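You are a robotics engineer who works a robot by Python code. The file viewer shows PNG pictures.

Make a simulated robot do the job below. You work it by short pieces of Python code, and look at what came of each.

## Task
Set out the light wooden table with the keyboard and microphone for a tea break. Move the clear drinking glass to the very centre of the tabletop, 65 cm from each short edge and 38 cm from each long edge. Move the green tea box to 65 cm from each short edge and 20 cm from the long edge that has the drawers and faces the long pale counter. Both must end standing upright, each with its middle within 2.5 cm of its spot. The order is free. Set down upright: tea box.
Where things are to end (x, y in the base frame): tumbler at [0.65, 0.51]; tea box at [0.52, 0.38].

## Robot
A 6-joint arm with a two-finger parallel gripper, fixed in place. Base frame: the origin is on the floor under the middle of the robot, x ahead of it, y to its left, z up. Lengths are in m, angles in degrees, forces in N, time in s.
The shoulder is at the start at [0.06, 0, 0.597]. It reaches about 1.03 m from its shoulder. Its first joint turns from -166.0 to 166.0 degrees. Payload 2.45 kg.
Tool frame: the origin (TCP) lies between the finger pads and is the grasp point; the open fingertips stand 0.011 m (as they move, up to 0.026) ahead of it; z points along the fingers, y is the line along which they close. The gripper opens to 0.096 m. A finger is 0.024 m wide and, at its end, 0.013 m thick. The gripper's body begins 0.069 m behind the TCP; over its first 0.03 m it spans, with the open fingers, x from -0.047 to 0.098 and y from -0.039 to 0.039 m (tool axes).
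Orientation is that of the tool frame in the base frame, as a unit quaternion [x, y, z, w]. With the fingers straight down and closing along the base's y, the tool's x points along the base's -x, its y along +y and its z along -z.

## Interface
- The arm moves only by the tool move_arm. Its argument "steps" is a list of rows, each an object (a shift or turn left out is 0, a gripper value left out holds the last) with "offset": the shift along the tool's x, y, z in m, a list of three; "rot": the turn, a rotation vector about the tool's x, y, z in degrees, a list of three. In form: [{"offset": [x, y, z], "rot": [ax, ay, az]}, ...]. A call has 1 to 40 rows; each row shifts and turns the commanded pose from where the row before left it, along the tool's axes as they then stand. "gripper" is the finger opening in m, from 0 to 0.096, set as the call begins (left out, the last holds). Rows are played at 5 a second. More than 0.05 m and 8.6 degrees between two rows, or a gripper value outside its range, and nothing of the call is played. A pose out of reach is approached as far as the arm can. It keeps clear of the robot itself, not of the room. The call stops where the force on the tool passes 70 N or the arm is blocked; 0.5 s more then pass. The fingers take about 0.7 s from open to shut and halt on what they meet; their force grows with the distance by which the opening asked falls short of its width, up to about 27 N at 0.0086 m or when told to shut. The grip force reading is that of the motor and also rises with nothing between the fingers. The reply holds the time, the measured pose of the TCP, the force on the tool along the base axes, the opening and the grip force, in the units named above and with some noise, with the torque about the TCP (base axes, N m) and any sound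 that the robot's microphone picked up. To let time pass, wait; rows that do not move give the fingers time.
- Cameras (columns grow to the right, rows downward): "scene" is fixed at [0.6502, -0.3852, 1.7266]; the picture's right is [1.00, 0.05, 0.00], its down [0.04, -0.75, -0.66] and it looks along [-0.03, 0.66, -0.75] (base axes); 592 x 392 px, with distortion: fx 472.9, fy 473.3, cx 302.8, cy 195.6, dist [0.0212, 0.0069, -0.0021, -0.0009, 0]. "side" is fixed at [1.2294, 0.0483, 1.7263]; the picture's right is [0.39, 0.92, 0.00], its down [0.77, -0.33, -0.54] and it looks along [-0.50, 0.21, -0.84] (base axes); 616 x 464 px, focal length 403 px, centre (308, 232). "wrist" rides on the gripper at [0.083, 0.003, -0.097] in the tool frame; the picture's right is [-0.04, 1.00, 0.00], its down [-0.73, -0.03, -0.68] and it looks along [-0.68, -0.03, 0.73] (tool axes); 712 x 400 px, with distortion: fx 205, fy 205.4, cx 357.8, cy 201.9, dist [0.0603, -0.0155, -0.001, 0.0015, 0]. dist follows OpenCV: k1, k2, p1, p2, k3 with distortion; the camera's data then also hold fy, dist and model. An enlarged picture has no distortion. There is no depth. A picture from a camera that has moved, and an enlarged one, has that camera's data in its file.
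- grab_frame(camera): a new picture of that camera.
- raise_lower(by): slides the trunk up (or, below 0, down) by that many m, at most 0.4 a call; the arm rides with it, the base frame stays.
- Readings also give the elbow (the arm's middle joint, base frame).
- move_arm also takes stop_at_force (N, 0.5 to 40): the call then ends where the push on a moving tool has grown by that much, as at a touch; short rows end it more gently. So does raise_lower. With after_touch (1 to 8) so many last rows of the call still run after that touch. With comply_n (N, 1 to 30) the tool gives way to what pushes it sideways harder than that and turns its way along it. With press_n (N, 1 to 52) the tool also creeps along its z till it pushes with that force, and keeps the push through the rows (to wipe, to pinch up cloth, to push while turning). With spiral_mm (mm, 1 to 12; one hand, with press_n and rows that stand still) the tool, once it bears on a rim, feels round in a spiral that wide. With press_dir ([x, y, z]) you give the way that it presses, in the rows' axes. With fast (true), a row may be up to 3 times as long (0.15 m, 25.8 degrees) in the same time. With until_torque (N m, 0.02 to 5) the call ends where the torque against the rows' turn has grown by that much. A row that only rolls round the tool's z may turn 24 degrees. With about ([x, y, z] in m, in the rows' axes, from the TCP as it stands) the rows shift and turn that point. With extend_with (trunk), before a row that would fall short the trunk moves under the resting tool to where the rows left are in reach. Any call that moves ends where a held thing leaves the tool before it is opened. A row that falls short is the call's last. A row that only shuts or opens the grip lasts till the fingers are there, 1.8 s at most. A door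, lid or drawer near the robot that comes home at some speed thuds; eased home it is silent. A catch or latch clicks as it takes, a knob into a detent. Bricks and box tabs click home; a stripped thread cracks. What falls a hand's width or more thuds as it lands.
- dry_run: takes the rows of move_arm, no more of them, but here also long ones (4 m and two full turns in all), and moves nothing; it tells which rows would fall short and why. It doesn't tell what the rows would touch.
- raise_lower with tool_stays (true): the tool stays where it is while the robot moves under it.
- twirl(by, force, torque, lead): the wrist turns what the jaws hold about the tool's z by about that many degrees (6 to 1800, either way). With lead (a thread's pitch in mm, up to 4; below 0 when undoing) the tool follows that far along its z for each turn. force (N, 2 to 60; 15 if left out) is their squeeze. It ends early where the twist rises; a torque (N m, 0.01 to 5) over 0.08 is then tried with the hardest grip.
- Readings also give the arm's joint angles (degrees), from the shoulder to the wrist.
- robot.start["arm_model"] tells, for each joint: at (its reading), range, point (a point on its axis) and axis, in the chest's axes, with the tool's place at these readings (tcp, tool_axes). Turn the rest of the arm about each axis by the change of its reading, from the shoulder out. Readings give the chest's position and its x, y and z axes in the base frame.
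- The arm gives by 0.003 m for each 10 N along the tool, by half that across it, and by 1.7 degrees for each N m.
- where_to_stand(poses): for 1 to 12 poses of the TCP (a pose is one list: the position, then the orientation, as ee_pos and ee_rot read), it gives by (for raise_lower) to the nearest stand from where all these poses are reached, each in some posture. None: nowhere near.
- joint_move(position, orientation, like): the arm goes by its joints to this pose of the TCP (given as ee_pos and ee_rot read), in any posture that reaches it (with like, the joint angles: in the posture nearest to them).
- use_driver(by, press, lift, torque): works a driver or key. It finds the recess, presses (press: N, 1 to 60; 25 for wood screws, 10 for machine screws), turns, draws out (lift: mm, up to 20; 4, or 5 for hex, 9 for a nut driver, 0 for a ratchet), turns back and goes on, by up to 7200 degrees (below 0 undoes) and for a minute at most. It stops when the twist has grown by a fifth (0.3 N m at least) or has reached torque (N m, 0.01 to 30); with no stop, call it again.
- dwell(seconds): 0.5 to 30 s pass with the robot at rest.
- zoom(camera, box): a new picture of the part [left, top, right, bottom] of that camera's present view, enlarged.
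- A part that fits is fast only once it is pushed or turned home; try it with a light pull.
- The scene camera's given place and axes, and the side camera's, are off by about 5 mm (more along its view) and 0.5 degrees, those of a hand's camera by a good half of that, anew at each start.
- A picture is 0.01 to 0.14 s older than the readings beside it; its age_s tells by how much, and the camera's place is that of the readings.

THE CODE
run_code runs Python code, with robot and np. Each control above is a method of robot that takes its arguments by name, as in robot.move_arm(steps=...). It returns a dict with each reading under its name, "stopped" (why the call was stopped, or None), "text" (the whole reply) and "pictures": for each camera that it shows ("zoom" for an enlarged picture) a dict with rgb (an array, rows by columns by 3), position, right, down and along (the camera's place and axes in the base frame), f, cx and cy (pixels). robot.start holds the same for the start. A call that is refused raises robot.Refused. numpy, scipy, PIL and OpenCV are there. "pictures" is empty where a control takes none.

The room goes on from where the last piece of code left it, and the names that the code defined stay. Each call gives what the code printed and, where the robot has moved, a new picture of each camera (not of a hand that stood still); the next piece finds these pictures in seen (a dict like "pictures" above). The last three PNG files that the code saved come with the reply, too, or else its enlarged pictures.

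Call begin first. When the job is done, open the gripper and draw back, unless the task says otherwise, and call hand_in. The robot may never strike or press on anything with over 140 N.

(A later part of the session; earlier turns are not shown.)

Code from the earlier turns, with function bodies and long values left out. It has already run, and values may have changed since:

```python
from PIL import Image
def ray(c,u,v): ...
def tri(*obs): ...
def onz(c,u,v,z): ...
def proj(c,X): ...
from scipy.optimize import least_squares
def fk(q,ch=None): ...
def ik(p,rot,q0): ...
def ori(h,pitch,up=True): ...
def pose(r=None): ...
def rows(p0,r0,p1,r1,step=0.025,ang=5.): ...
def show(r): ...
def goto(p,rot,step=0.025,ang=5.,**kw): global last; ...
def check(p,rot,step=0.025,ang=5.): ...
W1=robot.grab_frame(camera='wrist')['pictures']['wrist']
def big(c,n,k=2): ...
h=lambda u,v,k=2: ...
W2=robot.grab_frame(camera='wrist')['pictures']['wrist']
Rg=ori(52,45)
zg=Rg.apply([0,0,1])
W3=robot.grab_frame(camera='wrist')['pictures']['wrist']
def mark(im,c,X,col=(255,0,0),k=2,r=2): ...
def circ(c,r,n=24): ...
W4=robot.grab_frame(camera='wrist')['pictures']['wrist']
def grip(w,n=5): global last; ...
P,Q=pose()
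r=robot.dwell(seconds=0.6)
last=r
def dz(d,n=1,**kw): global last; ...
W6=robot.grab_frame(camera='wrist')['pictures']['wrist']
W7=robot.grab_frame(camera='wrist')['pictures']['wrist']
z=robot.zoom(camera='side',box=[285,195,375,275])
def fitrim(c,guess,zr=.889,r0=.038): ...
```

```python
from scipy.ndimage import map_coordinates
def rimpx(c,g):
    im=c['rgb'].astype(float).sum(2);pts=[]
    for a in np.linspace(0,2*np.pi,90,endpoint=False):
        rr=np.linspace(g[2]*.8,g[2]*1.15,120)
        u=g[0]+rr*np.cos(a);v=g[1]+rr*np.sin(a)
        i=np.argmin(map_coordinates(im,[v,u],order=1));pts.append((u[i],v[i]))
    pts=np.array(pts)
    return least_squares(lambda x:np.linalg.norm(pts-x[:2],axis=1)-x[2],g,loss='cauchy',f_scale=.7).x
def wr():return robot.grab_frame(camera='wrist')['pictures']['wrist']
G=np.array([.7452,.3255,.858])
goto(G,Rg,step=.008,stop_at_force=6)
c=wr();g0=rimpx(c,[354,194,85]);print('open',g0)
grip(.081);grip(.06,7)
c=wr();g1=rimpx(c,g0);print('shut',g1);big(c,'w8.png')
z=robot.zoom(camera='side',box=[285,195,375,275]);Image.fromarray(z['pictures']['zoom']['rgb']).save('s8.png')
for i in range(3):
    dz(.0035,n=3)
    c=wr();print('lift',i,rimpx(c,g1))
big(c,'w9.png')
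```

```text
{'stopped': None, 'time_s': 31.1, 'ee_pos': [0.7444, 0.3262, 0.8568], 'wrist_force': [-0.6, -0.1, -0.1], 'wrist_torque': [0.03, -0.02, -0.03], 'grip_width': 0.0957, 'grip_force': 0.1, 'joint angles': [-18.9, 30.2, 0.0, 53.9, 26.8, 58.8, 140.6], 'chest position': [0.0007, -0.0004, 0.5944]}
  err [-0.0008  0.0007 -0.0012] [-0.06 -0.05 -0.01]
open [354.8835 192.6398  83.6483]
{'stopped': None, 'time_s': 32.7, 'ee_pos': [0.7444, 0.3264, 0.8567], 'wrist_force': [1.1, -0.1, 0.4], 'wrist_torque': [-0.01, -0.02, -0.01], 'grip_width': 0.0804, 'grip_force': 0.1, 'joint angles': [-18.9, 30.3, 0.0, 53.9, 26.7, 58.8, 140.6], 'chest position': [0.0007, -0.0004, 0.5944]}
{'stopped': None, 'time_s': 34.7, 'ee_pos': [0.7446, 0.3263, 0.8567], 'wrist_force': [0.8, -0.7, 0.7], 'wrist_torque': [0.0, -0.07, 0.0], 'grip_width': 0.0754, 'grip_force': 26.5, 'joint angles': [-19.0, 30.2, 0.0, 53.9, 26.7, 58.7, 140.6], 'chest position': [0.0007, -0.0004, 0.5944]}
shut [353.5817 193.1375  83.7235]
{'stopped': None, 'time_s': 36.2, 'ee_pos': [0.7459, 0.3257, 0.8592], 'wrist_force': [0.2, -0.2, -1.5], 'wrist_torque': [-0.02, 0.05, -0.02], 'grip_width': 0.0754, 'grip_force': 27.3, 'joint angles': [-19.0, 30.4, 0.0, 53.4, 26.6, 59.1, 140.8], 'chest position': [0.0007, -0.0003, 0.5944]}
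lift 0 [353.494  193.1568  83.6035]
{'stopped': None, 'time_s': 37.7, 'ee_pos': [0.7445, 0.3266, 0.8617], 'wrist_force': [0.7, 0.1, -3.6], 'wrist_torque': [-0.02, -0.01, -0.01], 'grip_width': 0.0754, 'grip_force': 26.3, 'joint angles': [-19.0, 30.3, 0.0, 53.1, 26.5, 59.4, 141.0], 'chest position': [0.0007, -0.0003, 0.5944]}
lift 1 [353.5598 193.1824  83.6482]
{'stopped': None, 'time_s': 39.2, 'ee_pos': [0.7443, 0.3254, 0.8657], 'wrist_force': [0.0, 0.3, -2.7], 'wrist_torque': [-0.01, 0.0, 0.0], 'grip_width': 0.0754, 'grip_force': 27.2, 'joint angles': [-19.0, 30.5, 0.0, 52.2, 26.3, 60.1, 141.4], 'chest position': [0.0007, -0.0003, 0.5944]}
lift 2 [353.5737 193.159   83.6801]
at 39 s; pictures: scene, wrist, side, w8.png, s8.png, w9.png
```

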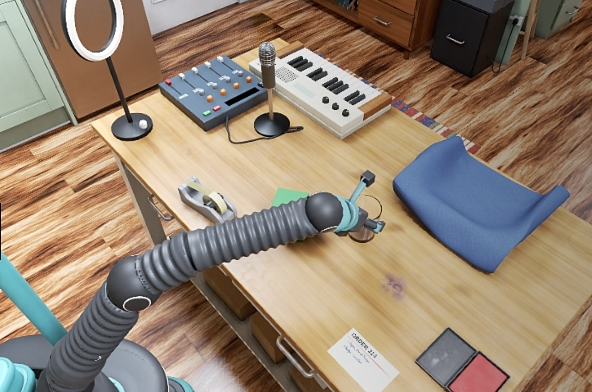

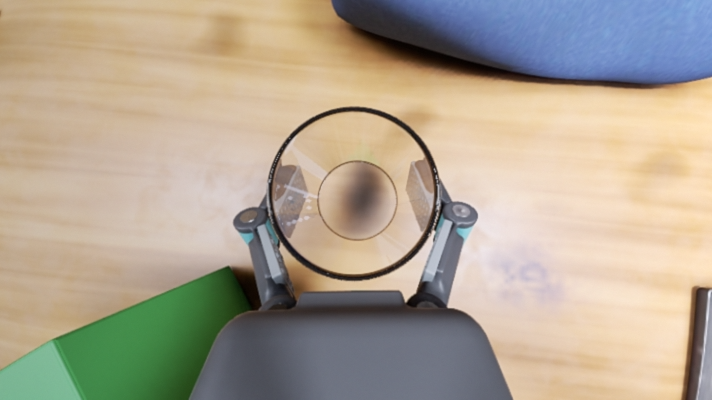

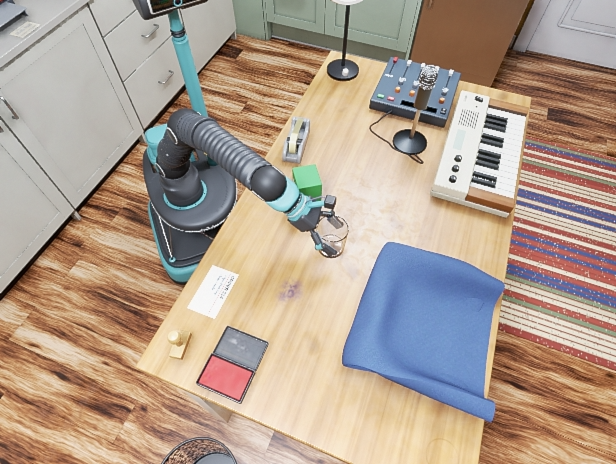

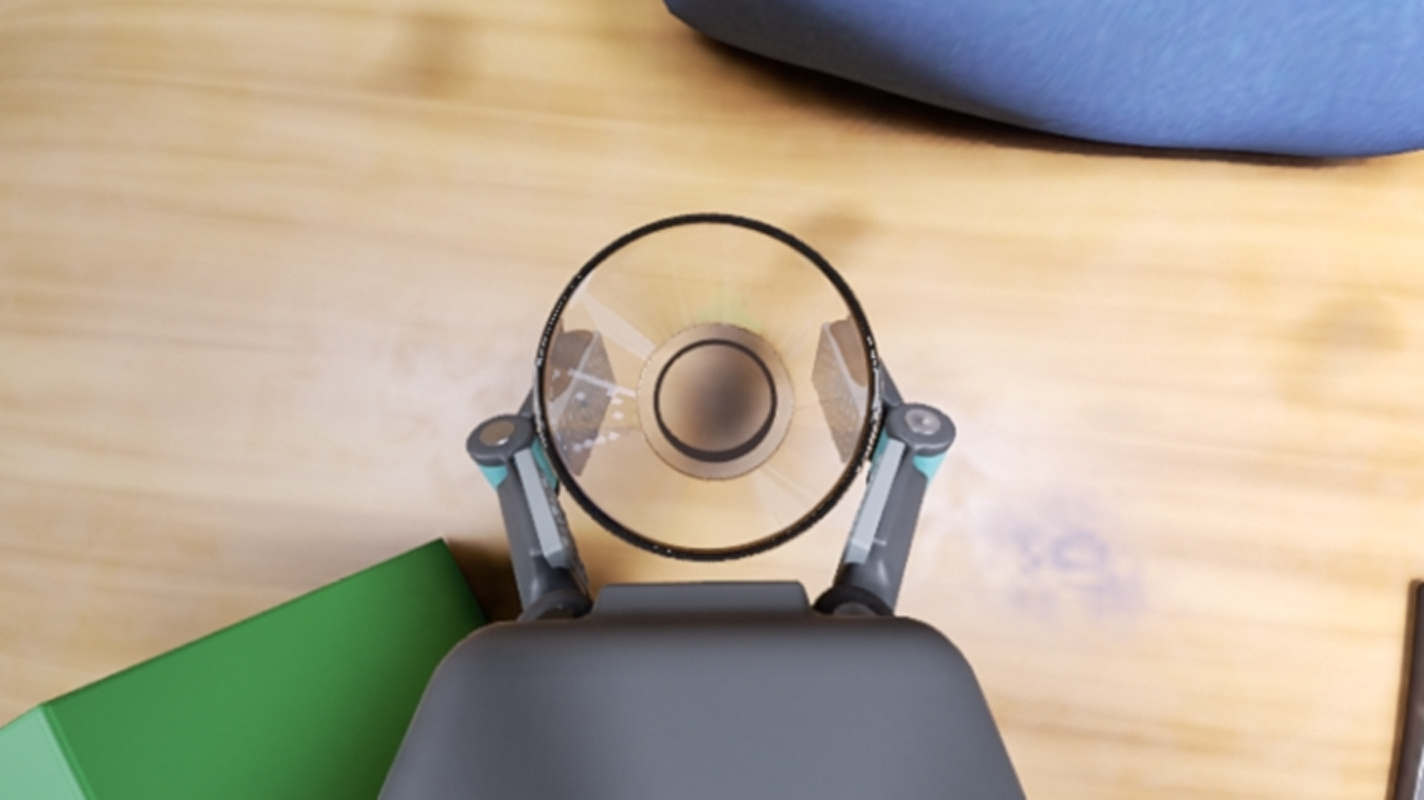

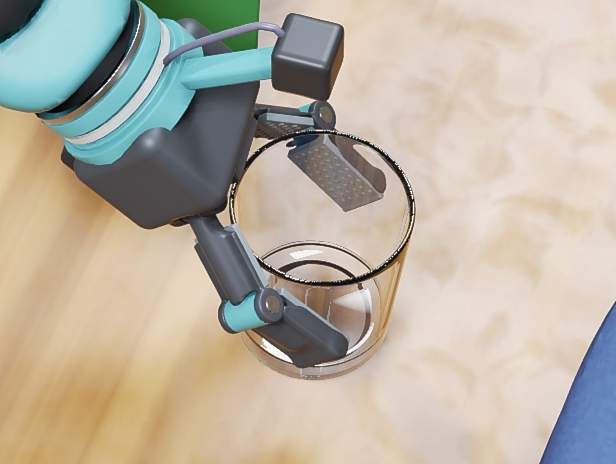

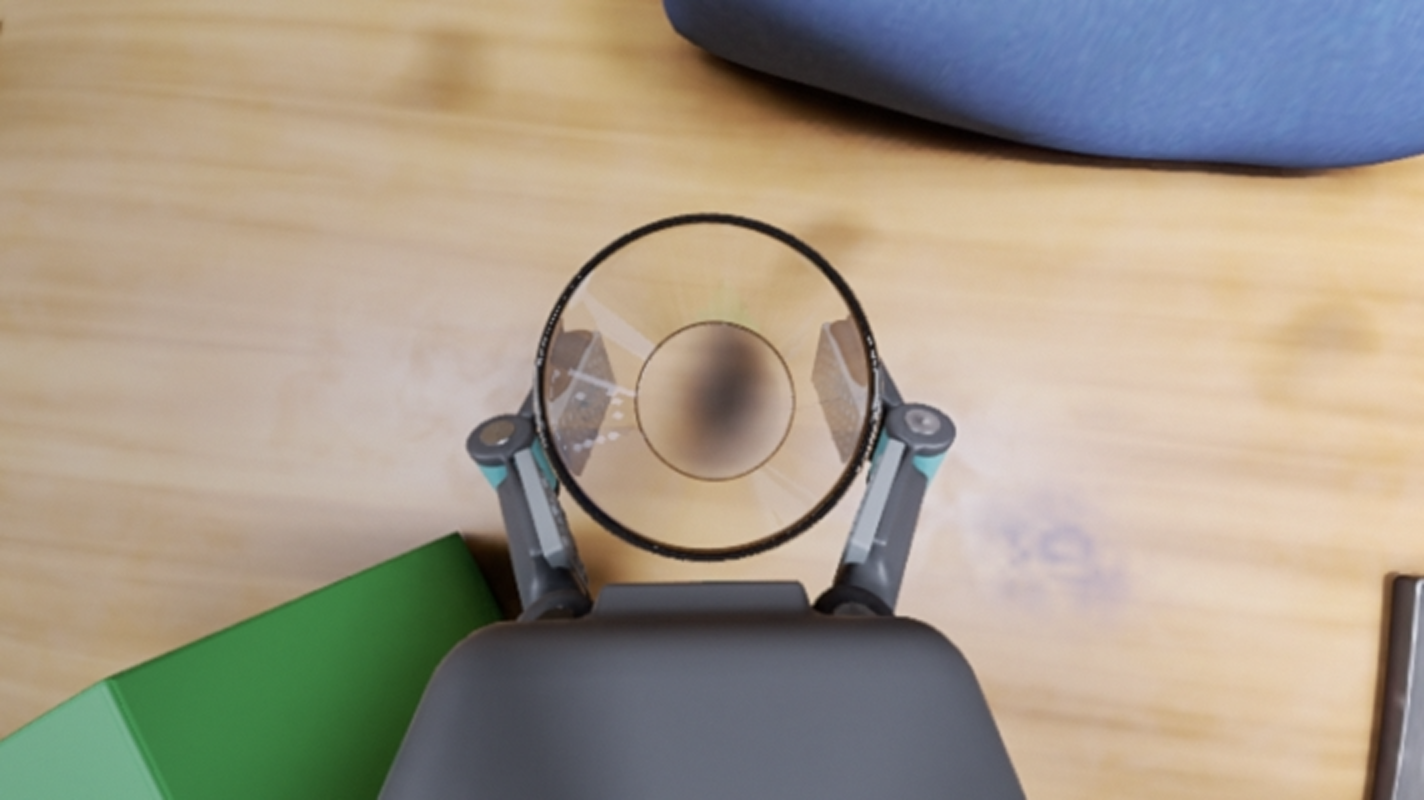

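```python
def slip():
    c=wr();g=rimpx(c,g1);print('   rim',g);return abs(g[2]-g1[2])>1.5 or np.linalg.norm(g[:2]-g1[:2])>3
for i in range(5):
    dz(.008,n=4)
    if slip(): print('SLIP');break
for n,p in [('seat corner',(752,165)),('seat edge',(850,210))]:
    print(n,onz(W2,*h(*p),.83),onz(W2,*h(*p),.87))
print(tri((W2,*h(757,150)),(W3,*h(665,-20))))
print('box top',[onz(W3,*h(*p),.909) for p in [(301,418),(84,541),(178,731),(400,603)]])
```

```text
{'stopped': None, 'time_s': 40.9, 'ee_pos': [0.7457, 0.3252, 0.8722], 'wrist_force': [0.2, -0.3, -2.6], 'wrist_torque': [-0.03, 0.02, 0.0], 'grip_width': 0.0754, 'grip_force': 27.0, 'joint angles': [-18.9, 31.1, 0.0, 49.9, 26.0, 61.5, 142.1], 'chest position': [0.0007, -0.0003, 0.5944]}
   rim [353.5436 193.2143  83.6571]
{'stopped': None, 'time_s': 42.6, 'ee_pos': [0.7466, 0.3274, 0.8804], 'wrist_force': [-0.2, 0.2, -1.9], 'wrist_torque': [0.02, -0.02, 0.0], 'grip_width': 0.0754, 'grip_force': 26.5, 'joint angles': [-19.0, 31.7, 0.0, 47.9, 25.6, 62.9, 142.9], 'chest position': [0.0007, -0.0003, 0.5944]}
   rim [353.4833 193.1841  83.6281]
{'stopped': None, 'time_s': 44.3, 'ee_pos': [0.7448, 0.3258, 0.8879], 'wrist_force': [0.8, 1.1, -2.5], 'wrist_torque': [-0.02, 0.04, 0.0], 'grip_width': 0.0754, 'grip_force': 27.0, 'joint angles': [-19.0, 32.0, 0.0, 46.1, 25.3, 64.2, 143.7], 'chest position': [0.0007, -0.0003, 0.5944]}
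   rim [353.5057 193.2372  83.6277]
{'stopped': None, 'time_s': 46.0, 'ee_pos': [0.7452, 0.3263, 0.8983], 'wrist_force': [-0.1, -0.8, -2.1], 'wrist_torque': [0.01, -0.02, -0.04], 'grip_width': 0.0754, 'grip_force': 26.8, 'joint angles': [-19.0, 32.8, 0.0, 43.3, 24.9, 66.0, 144.6], 'chest position': [0.0007, -0.0003, 0.5944]}
   rim [353.481  193.2254  83.6394]
{'stopped': None, 'time_s': 47.7, 'ee_pos': [0.7456, 0.3245, 0.9036], 'wrist_force': [-0.3, -0.8, -3.1], 'wrist_torque': [-0.03, -0.02, 0.0], 'grip_width': 0.0754, 'grip_force': 27.0, 'joint angles': [-18.9, 33.3, 0.0, 41.4, 24.7, 67.3, 145.1], 'chest position': [0.0007, -0.0003, 0.5944]}
   rim [353.4448 193.2373  83.6116]
seat corner [0.824  0.4553 0.83  ] [0.806  0.4377 0.87  ]
seat edge [0.8556 0.3844 0.83  ] [0.8333 0.3763 0.87  ]
(array([0.8339, 0.4649, 0.822 ]), [0.0033, 0.0033])
box top [array([0.6131, 0.3535, 0.909 ]), array([0.5416, 0.3661, 0.909 ]), array([0.5309, 0.3047, 0.909 ]), array([0.6021, 0.2921, 0.909 ])]
at 48 s; pictures: scene, wrist, side
```

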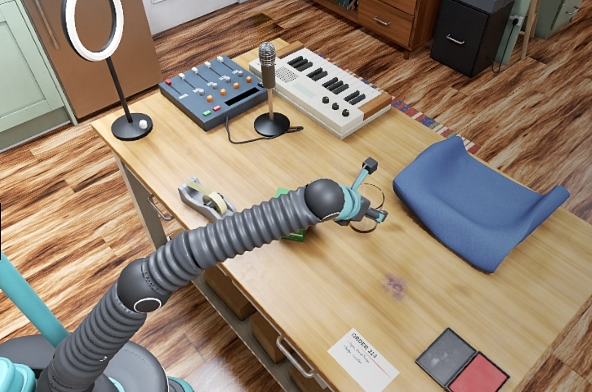

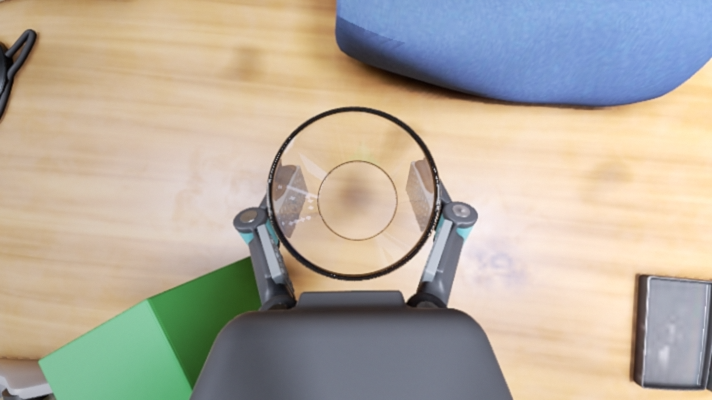

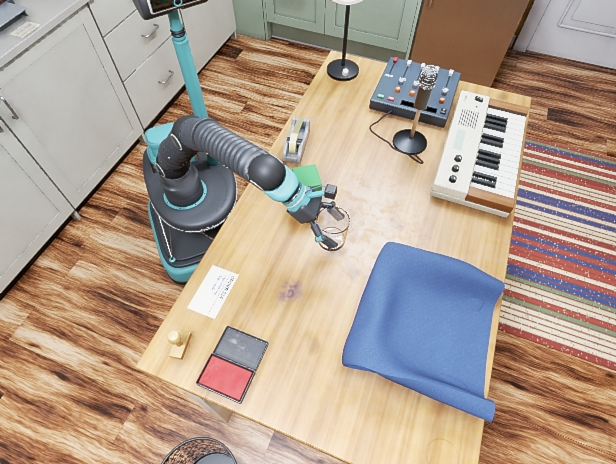

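```python
goto([.715,.41,.905],Rg,step=.005)
if not slip():
    goto([.652,.512,.905],Rg,step=.005)
    slip()
```

```text
{'stopped': None, 'time_s': 52.0, 'ee_pos': [0.7167, 0.4132, 0.9044], 'wrist_force': [0.0, 0.2, -2.1], 'wrist_torque': [0.01, 0.01, 0.01], 'grip_width': 0.0754, 'grip_force': 26.3, 'joint angles': [-27.3, 35.5, 0.0, 37.3, 18.8, 66.1, 154.0], 'chest position': [0.0007, -0.0003, 0.5944]}
  err [ 0.0017  0.0032 -0.0006] [-0.1  -0.07  0.08]
   rim [353.4474 193.1611  83.6069]
{'stopped': None, 'time_s': 57.3, 'ee_pos': [0.649, 0.5109, 0.9065], 'wrist_force': [-0.4, -0.7, -2.5], 'wrist_torque': [0.0, 0.01, 0.04], 'grip_width': 0.0754, 'grip_force': 26.5, 'joint angles': [-38.2, 34.9, 0.0, 38.2, 10.8, 63.1, 165.1], 'chest position': [0.0007, -0.0003, 0.5944]}
  err [-0.003  -0.0011  0.0015] [-0.1  -0.07  0.08]
   rim [353.4622 193.2039  83.6212]
at 57 s; pictures: scene, wrist, side
```

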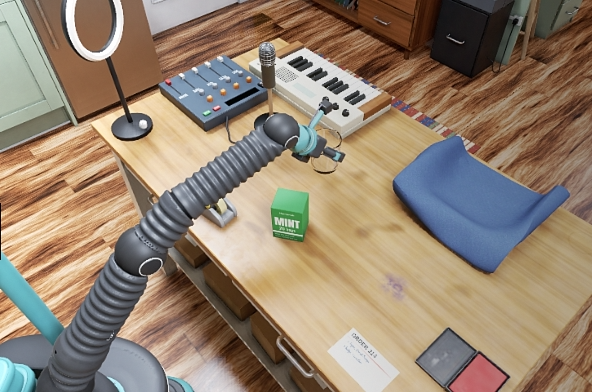

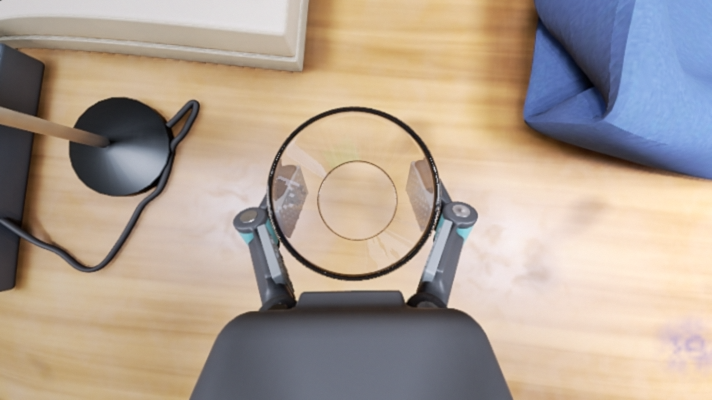

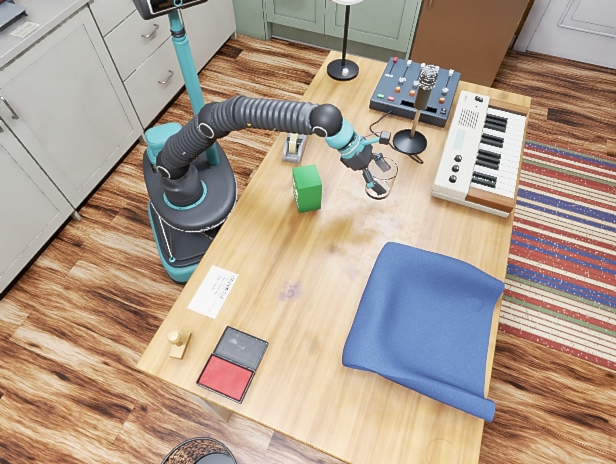

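```python
goto([.6515,.5115,.863],Rg,step=.004,stop_at_force=5)
for i in range(8):
    dz(-.0015)
    if last['wrist_force'][2]>-0.5:break
r=robot.dwell(seconds=0.8);show(r);last=r
slip()
z=robot.zoom(camera='side',box=[330,135,430,215]);Image.fromarray(z['pictures']['zoom']['rgb']).save('s10.png')
```

```text
{'stopped': None, 'time_s': 59.8, 'ee_pos': [0.6508, 0.5108, 0.8642], 'wrist_force': [0.2, 0.2, -2.3], 'wrist_torque': [0.02, 0.02, -0.01], 'grip_width': 0.0754, 'grip_force': 27.1, 'joint angles': [-38.0, 31.7, 0.0, 50.4, 12.1, 54.2, 162.8], 'chest position': [0.0007, -0.0002, 0.5944]}
  err [-0.0007 -0.0007  0.0012] [-0.1  -0.07  0.08]
{'stopped': None, 'time_s': 60.9, 'ee_pos': [0.6513, 0.5104, 0.8607], 'wrist_force': [0.3, 0.2, -2.6], 'wrist_torque': [0.01, 0.0, 0.01], 'grip_width': 0.0754, 'grip_force': 26.7, 'joint angles': [-38.1, 31.6, 0.0, 51.0, 12.1, 53.9, 162.8], 'chest position': [0.0007, -0.0003, 0.5944]}
{'stopped': None, 'time_s': 62.0, 'ee_pos': [0.6513, 0.5122, 0.8599], 'wrist_force': [0.5, 0.3, -2.0], 'wrist_torque': [-0.04, -0.02, -0.01], 'grip_width': 0.0754, 'grip_force': 25.8, 'joint angles': [-38.1, 31.7, 0.0, 51.0, 12.1, 53.7, 162.7], 'chest position': [0.0007, -0.0003, 0.5944]}
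{'stopped': None, 'time_s': 63.1, 'ee_pos': [0.6503, 0.5113, 0.8571], 'wrist_force': [-0.9, -0.1, -2.5], 'wrist_torque': [0.04, 0.02, -0.01], 'grip_width': 0.0754, 'grip_force': 26.9, 'joint angles': [-38.1, 31.6, 0.0, 51.4, 12.1, 53.4, 162.7], 'chest position': [0.0007, -0.0003, 0.5944]}
{'stopped': None, 'time_s': 64.2, 'ee_pos': [0.6522, 0.5102, 0.8563], 'wrist_force': [-0.4, -0.5, -3.4], 'wrist_torque': [0.0, 0.02, 0.03], 'grip_width': 0.0754, 'grip_force': 26.4, 'joint angles': [-38.1, 31.5, 0.0, 51.7, 12.2, 53.2, 162.6], 'chest position': [0.0007, -0.0003, 0.5944]}
{'stopped': None, 'time_s': 65.3, 'ee_pos': [0.6511, 0.5111, 0.8565], 'wrist_force': [-0.5, -0.4, -0.3], 'wrist_torque': [-0.04, -0.05, -0.01], 'grip_width': 0.0754, 'grip_force': 26.9, 'joint angles': [-38.2, 31.5, 0.0, 51.8, 11.7, 53.2, 163.3], 'chest position': [0.0006, -0.0003, 0.5944]}
{'stopped': None, 'time_s': 66.1, 'ee_pos': [0.6512, 0.5111, 0.8565], 'wrist_force': [-1.0, -0.3, -0.2], 'wrist_torque': [0.0, -0.06, -0.01], 'grip_width': 0.0754, 'grip_force': 26.5, 'joint angles': [-38.2, 31.5, 0.0, 51.8, 11.8, 53.2, 163.3], 'chest position': [0.0006, -0.0003, 0.5944]}
   rim [353.4577 193.2519  83.6648]
at 66 s; pictures: scene, wrist, side, s10.png
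```

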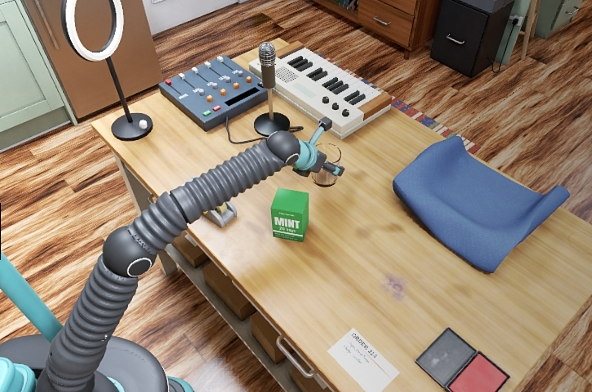

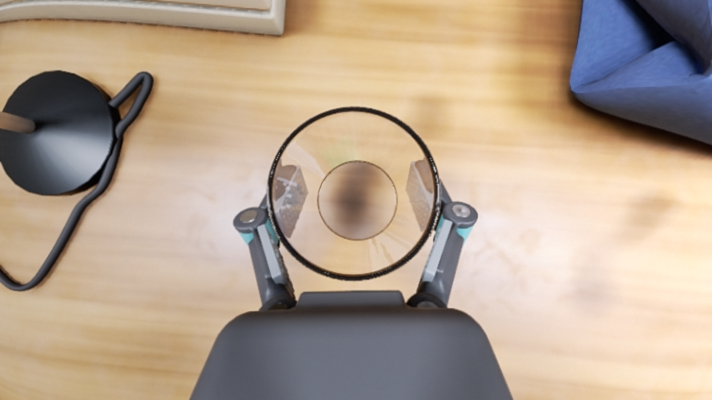

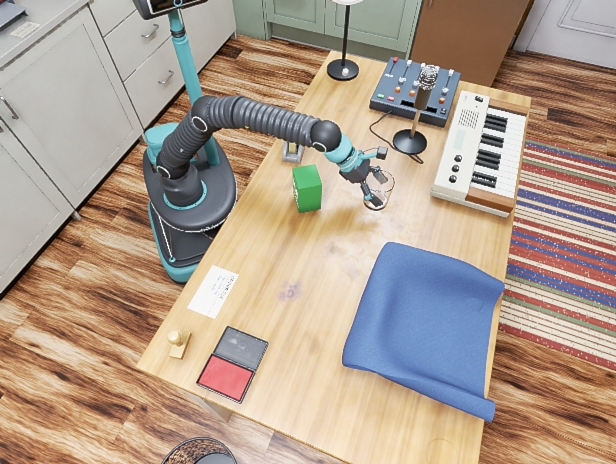

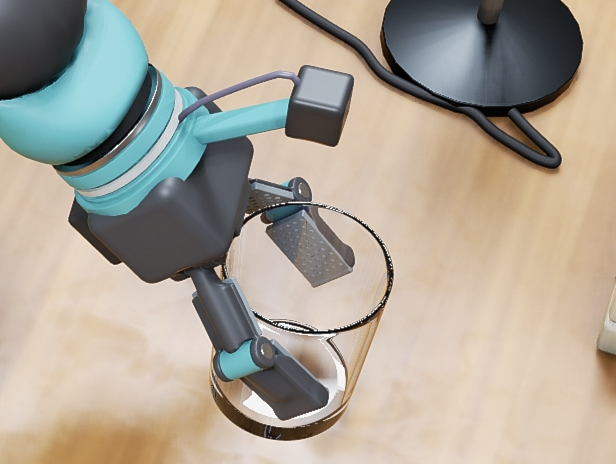

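```python
grip(.082);grip(.096)
P,Q=pose()
goto(P-0.13*zg,Rg,step=.01)
c=wr();print('glass',fitrim(c,[.651,.511]));big(c,'w11.png')
print('tape',[onz(W1,*h(*p),.83) for p in [(372,455),(378,525)]],[onz(W2,*h(*p),.80) for p in [(433,600),(436,668)]])
Rb=ori(80,65);zb=Rb.apply([0,0,1])
Bc=np.array([.574,.3285,.889])
print(Bc-.08*zb)
check(Bc-.08*zb,Rb,step=.015,ang=4)
```

```text
{'stopped': None, 'time_s': 67.9, 'ee_pos': [0.6513, 0.5116, 0.8552], 'wrist_force': [0.2, -0.9, -0.9], 'wrist_torque': [0.01, 0.01, 0.01], 'grip_width': 0.0816, 'grip_force': 0.0, 'joint angles': [-38.2, 31.5, 0.0, 52.0, 11.8, 53.0, 163.3], 'chest position': [0.0007, -0.0003, 0.5944]}
{'stopped': None, 'time_s': 69.5, 'ee_pos': [0.6514, 0.5119, 0.8549], 'wrist_force': [-0.3, 0.0, -0.1], 'wrist_torque': [0.0, 0.03, 0.02], 'grip_width': 0.0957, 'grip_force': 0.0, 'joint angles': [-38.2, 31.5, 0.0, 51.9, 11.7, 53.0, 163.3], 'chest position': [0.0007, -0.0003, 0.5944]}
{'stopped': None, 'time_s': 72.6, 'ee_pos': [0.5955, 0.4369, 0.9448], 'wrist_force': [0.7, 0.6, 0.3], 'wrist_torque': [0.01, 0.0, -0.01], 'grip_width': 0.0957, 'grip_force': 0.1, 'joint angles': [-35.6, 19.4, 0.0, 57.2, 13.3, 60.3, 161.4], 'chest position': [0.0007, -0.0003, 0.5944]}
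  err [ 0.0007 -0.0026 -0.002 ] [-0.05  0.07  0.14]
glass [0.648  0.5115 0.0391]
tape [array([0.4492, 0.3537, 0.83  ]), array([0.4211, 0.3126, 0.83  ])] [array([0.4301, 0.3663, 0.8   ]), array([0.4019, 0.3251, 0.8   ])]
[0.5681 0.2952 0.9615]
[0.5928 0.4227 0.9465] [-34.  19.   0.  57.  15.  64. 157.] 0.0
[0.5846 0.3802 0.9515] [-30.  19.   0.  53.  19.  76. 147.] 0.0
[0.5763 0.3377 0.9565] [-26.  21.   0.  48.  21.  88. 137.] 0.0
[0.5681 0.2952 0.9615] [-22.  23.   0.  42.  21. 100. 129.] 0.0
10 every row is in reach
at 73 s; pictures: scene, wrist, side, w11.png
```

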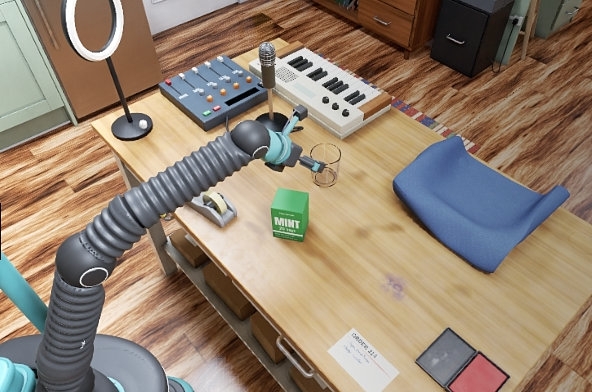

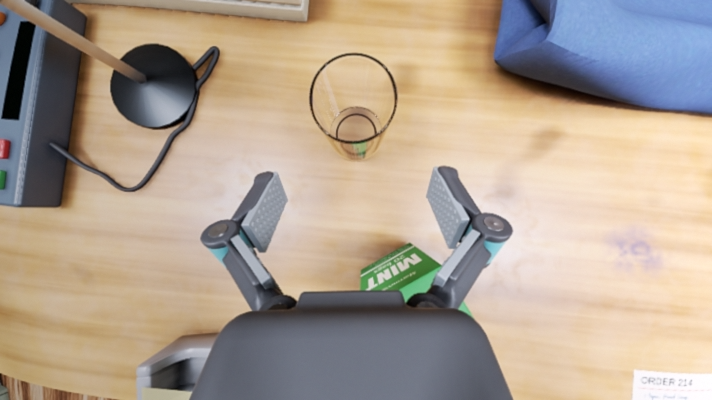

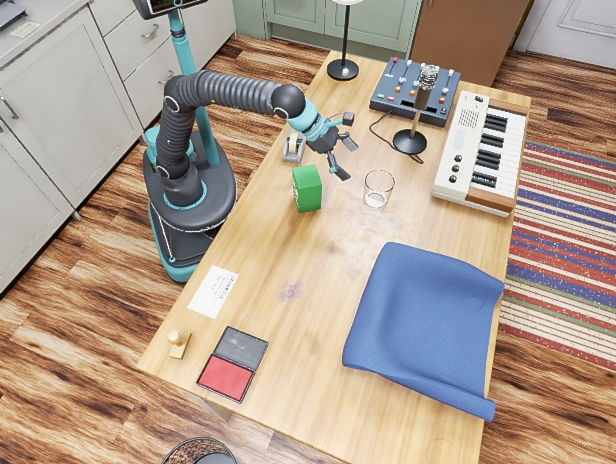

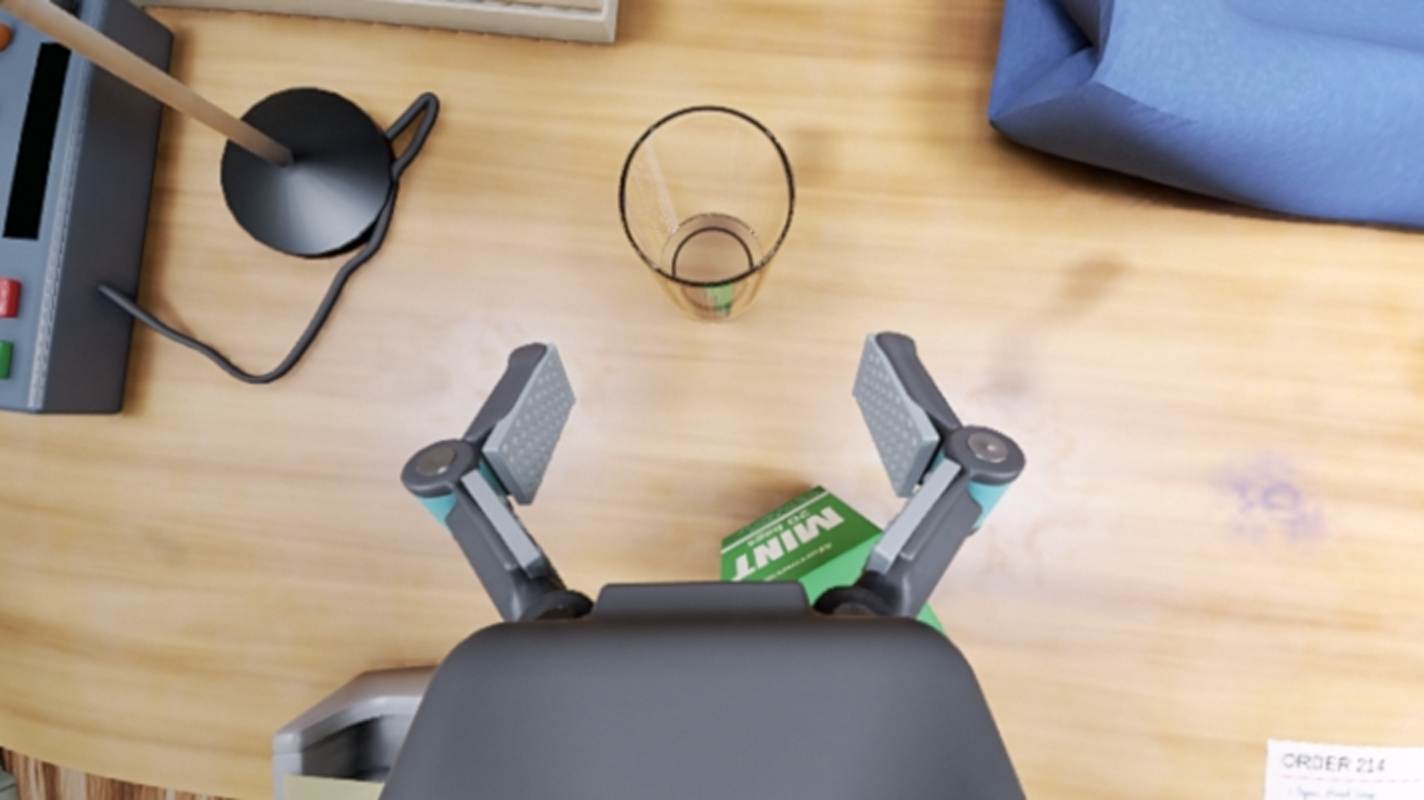

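```python
goto([.588,.41,.968],ori(57,48),step=.015,ang=4)
goto(Bc-.08*zb,Rb,step=.015,ang=4)
W12=wr();big(W12,'w12.png')
```

```text
{'stopped': None, 'time_s': 73.6, 'ee_pos': [0.5889, 0.4101, 0.9698], 'wrist_force': [-1.0, -0.6, -0.1], 'wrist_torque': [0.03, 0.01, -0.02], 'grip_width': 0.0957, 'grip_force': 0.0, 'joint angles': [-32.5, 20.2, 0.0, 50.9, 17.3, 70.4, 155.5], 'chest position': [0.0006, -0.0003, 0.5944]}
  err [0.0009 0.0001 0.0018] [ 0.35  0.16 -0.01]
{'stopped': None, 'time_s': 75.6, 'ee_pos': [0.567, 0.2959, 0.9614], 'wrist_force': [-0.5, -0.1, 0.2], 'wrist_torque': [-0.01, 0.0, -0.03], 'grip_width': 0.0957, 'grip_force': 0.0, 'joint angles': [-22.6, 23.1, 0.0, 41.7, 21.2, 100.0, 129.2], 'chest position': [0.0006, -0.0004, 0.5944]}
  err [-0.0011  0.0007 -0.0001] [ 0.14 -0.34 -0.13]
at 76 s; pictures: scene, wrist, side, w12.png
```

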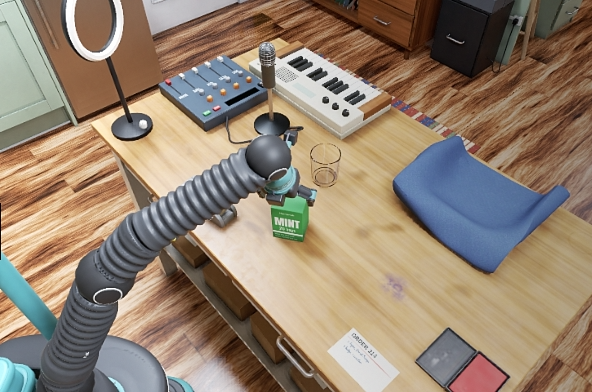

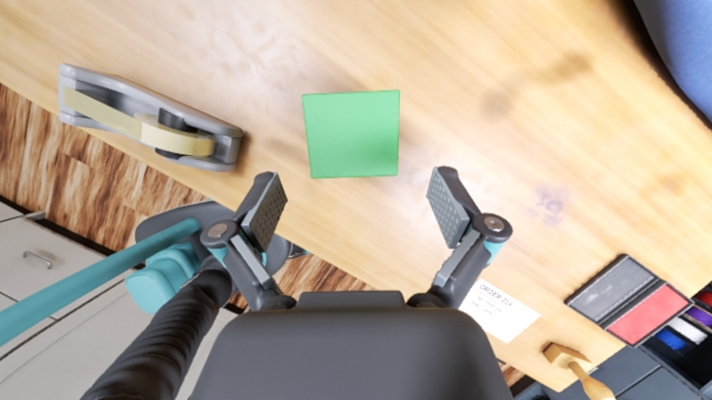

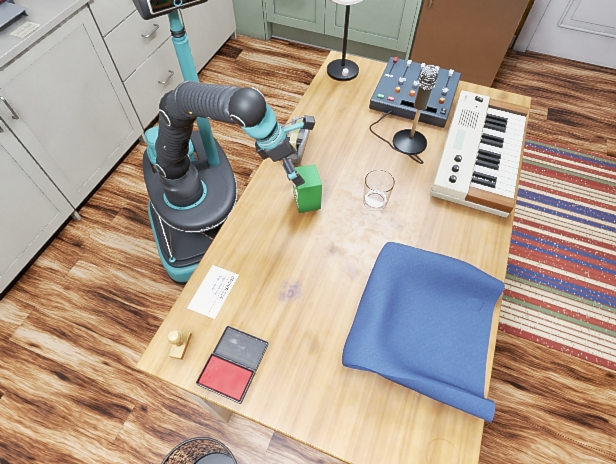

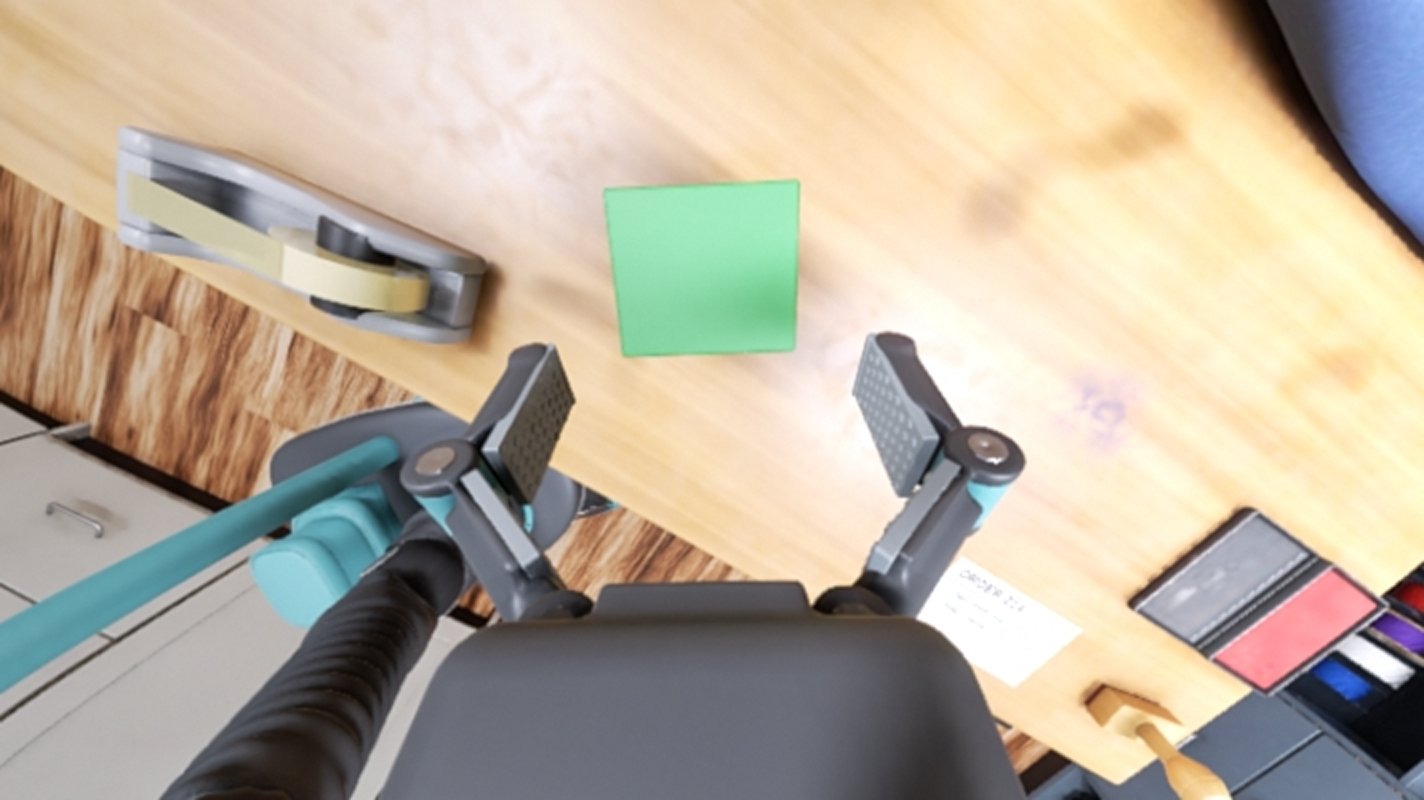

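```python
cs=np.array([onz(W12,*h(*p),.909) for p in [(604,188),(800,179),(795,351),(623,357)]])
print(cs,cs.mean(0),np.degrees(np.arctan2(*(cs[0]+cs[1]-cs[2]-cs[3])[[1,0]])))
print(tri((W12,*h(800,179)),(W3,*h(301,418))),tri((W12,*h(623,357)),(W3,*h(178,731))))
Bc=cs.mean(0)+np.array([.0018,0,0]);Bc[2]=.888
print(Bc)
if np.linalg.norm(Bc[:2]-[.574,.3285])<.006:
    goto(Bc-.05*zb,Rb,step=.01)
    goto(Bc,Rb,step=.008,stop_at_force=5)
    W13=wr();big(W13,'w13.png')
    z=robot.zoom(camera='side',box=[255,135,365,225]);Image.fromarray(z['pictures']['zoom']['rgb']).save('s13.png')
```

```text
[[0.5386 0.3676 0.909 ]
 [0.6114 0.3548 0.909 ]
 [0.6002 0.2914 0.909 ]
 [0.5273 0.3042 0.909 ]] [0.5694 0.3295 0.909 ] 79.98034569011952
(array([0.6117, 0.355 , 0.9071]), [0.0002, 0.0002]) (array([0.527 , 0.3046, 0.9067]), [0.0008, 0.0008])
[0.5712 0.3295 0.888 ]
{'stopped': None, 'time_s': 76.7, 'ee_pos': [0.5687, 0.3081, 0.9323], 'wrist_force': [-0.6, -0.8, 0.1], 'wrist_torque': [0.0, -0.04, 0.01], 'grip_width': 0.0957, 'grip_force': 0.1, 'joint angles': [-23.7, 21.4, 0.0, 49.1, 20.7, 94.6, 127.8], 'chest position': [0.0006, -0.0004, 0.5944]}
  err [ 0.0012 -0.0006 -0.001 ] [-0.    0.02  0.53]
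{'stopped': None, 'time_s': 79.2, 'ee_pos': [0.5698, 0.3293, 0.8902], 'wrist_force': [-0.4, 0.2, -0.3], 'wrist_torque': [-0.02, -0.02, -0.01], 'grip_width': 0.0957, 'grip_force': 0.2, 'joint angles': [-25.7, 19.9, 0.0, 58.4, 20.1, 86.6, 127.3], 'chest position': [0.0006, -0.0004, 0.5944]}
  err [-0.0014 -0.0002  0.0022] [ 0.01 -0.01 -0.06]
at 79 s; pictures: scene, wrist, side, w13.png, s13.png
```

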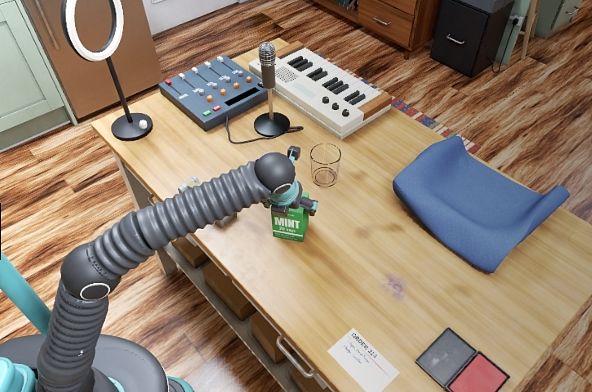

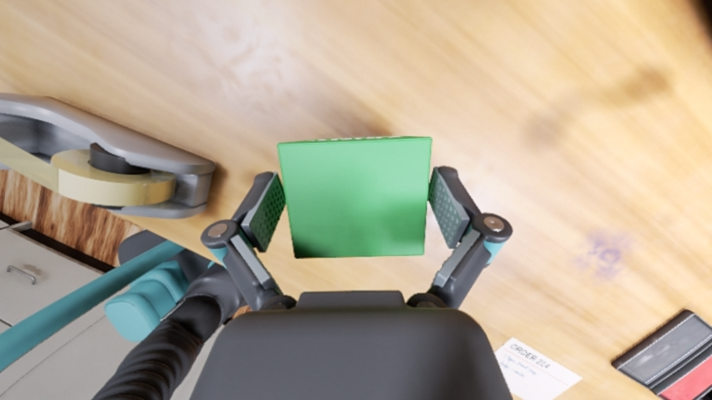

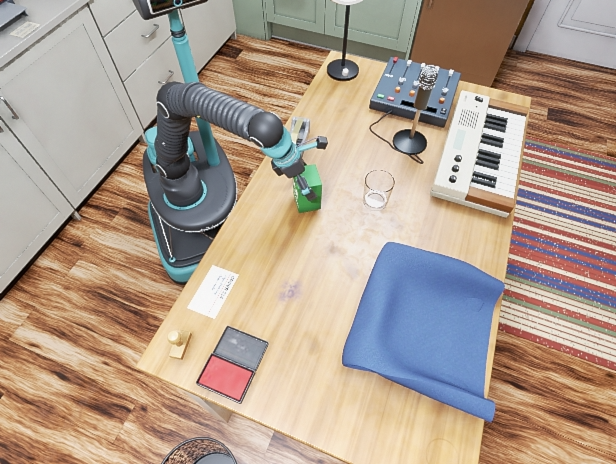

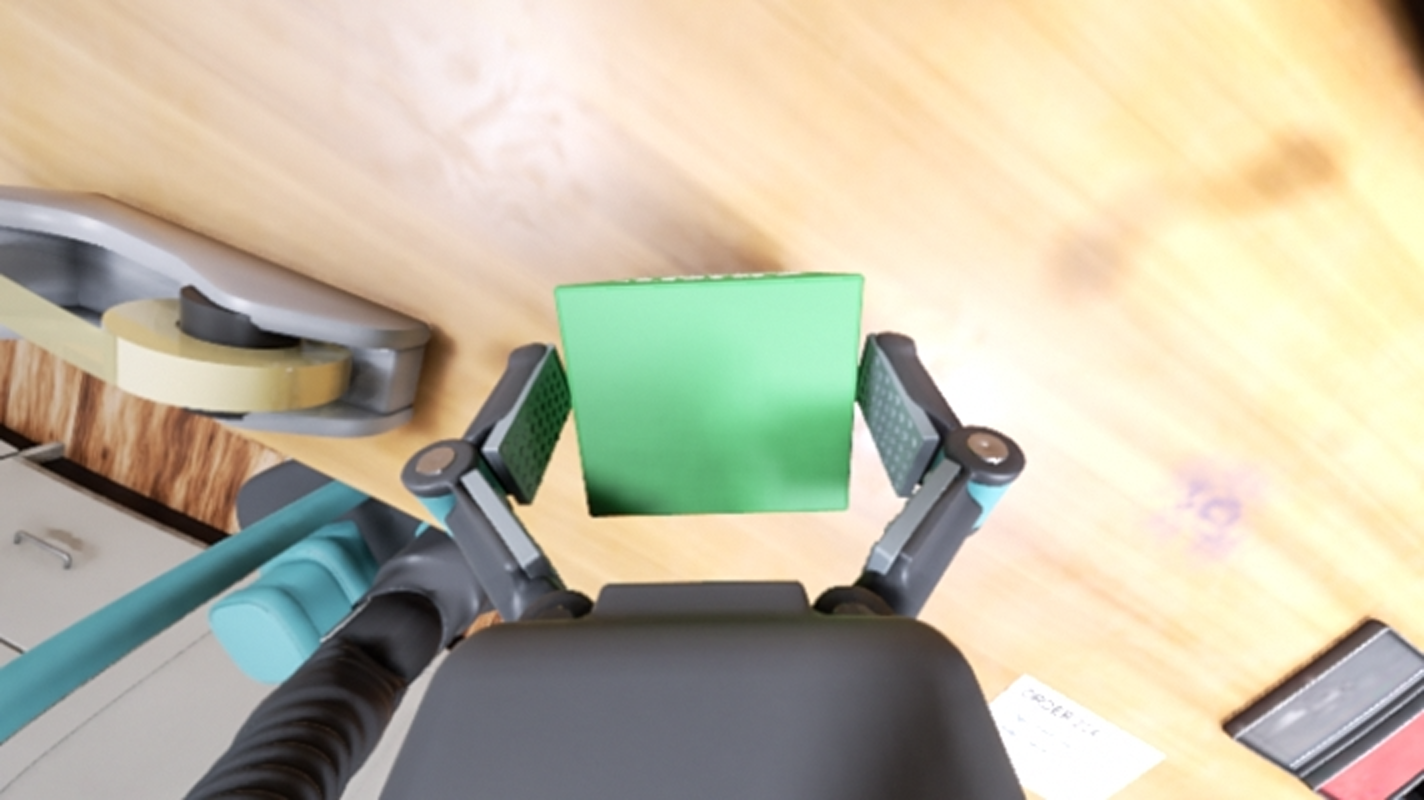

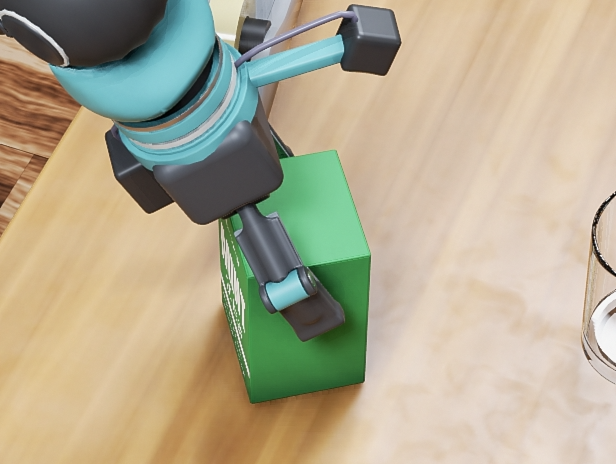

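```python
dz(-.003)
grip(.078);grip(.068,6)
Pb=pose()[0].copy()
c1=wr();big(c1,'w14.png')
dz(.015,n=6)
c2=wr();big(c2,'w15.png')
def area(c):
    a=c['rgb'].astype(int)[100:285,250:460];m=(a[...,1]>a[...,0]+25)&(a[...,1]>a[...,2]+10)
    y,x=np.nonzero(m);return m.sum(),x.mean(),y.mean()
print(area(c1),area(c2))
```

```text
{'stopped': None, 'time_s': 80.3, 'ee_pos': [0.5695, 0.3304, 0.8861], 'wrist_force': [0.1, -0.1, 0.6], 'wrist_torque': [0.03, -0.01, -0.01], 'grip_width': 0.0957, 'grip_force': 0.0, 'joint angles': [-25.7, 19.9, 0.0, 58.8, 20.1, 86.2, 127.2], 'chest position': [0.0006, -0.0004, 0.5944]}
{'stopped': None, 'time_s': 81.9, 'ee_pos': [0.5697, 0.3306, 0.8859], 'wrist_force': [0.5, 0.0, 0.1], 'wrist_torque': [0.04, -0.03, 0.0], 'grip_width': 0.0774, 'grip_force': 0.0, 'joint angles': [-25.6, 20.2, 0.0, 58.3, 20.2, 86.8, 127.4], 'chest position': [0.0006, -0.0004, 0.5944]}
{'stopped': None, 'time_s': 83.7, 'ee_pos': [0.5696, 0.3307, 0.8862], 'wrist_force': [0.8, 0.1, 1.9], 'wrist_torque': [-0.03, 0.0, -0.03], 'grip_width': 0.0735, 'grip_force': 14.0, 'joint angles': [-25.6, 20.2, 0.0, 58.3, 20.2, 86.8, 127.4], 'chest position': [0.0006, -0.0004, 0.5944]}
{'stopped': None, 'time_s': 85.8, 'ee_pos': [0.5711, 0.3305, 0.9002], 'wrist_force': [1.1, -0.9, -1.2], 'wrist_torque': [-0.04, 0.0, 0.01], 'grip_width': 0.0735, 'grip_force': 14.2, 'joint angles': [-25.6, 21.2, 0.0, 54.5, 20.2, 89.5, 128.3], 'chest position': [0.0007, -0.0004, 0.5944]}
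(np.int64(16573), np.float64(105.99016472575876), np.float64(95.52712242804562)) (np.int64(16516), np.float64(106.11909663356745), np.float64(95.39507144587067))
at 86 s; pictures: scene, wrist, side, w14.png, w15.png
```

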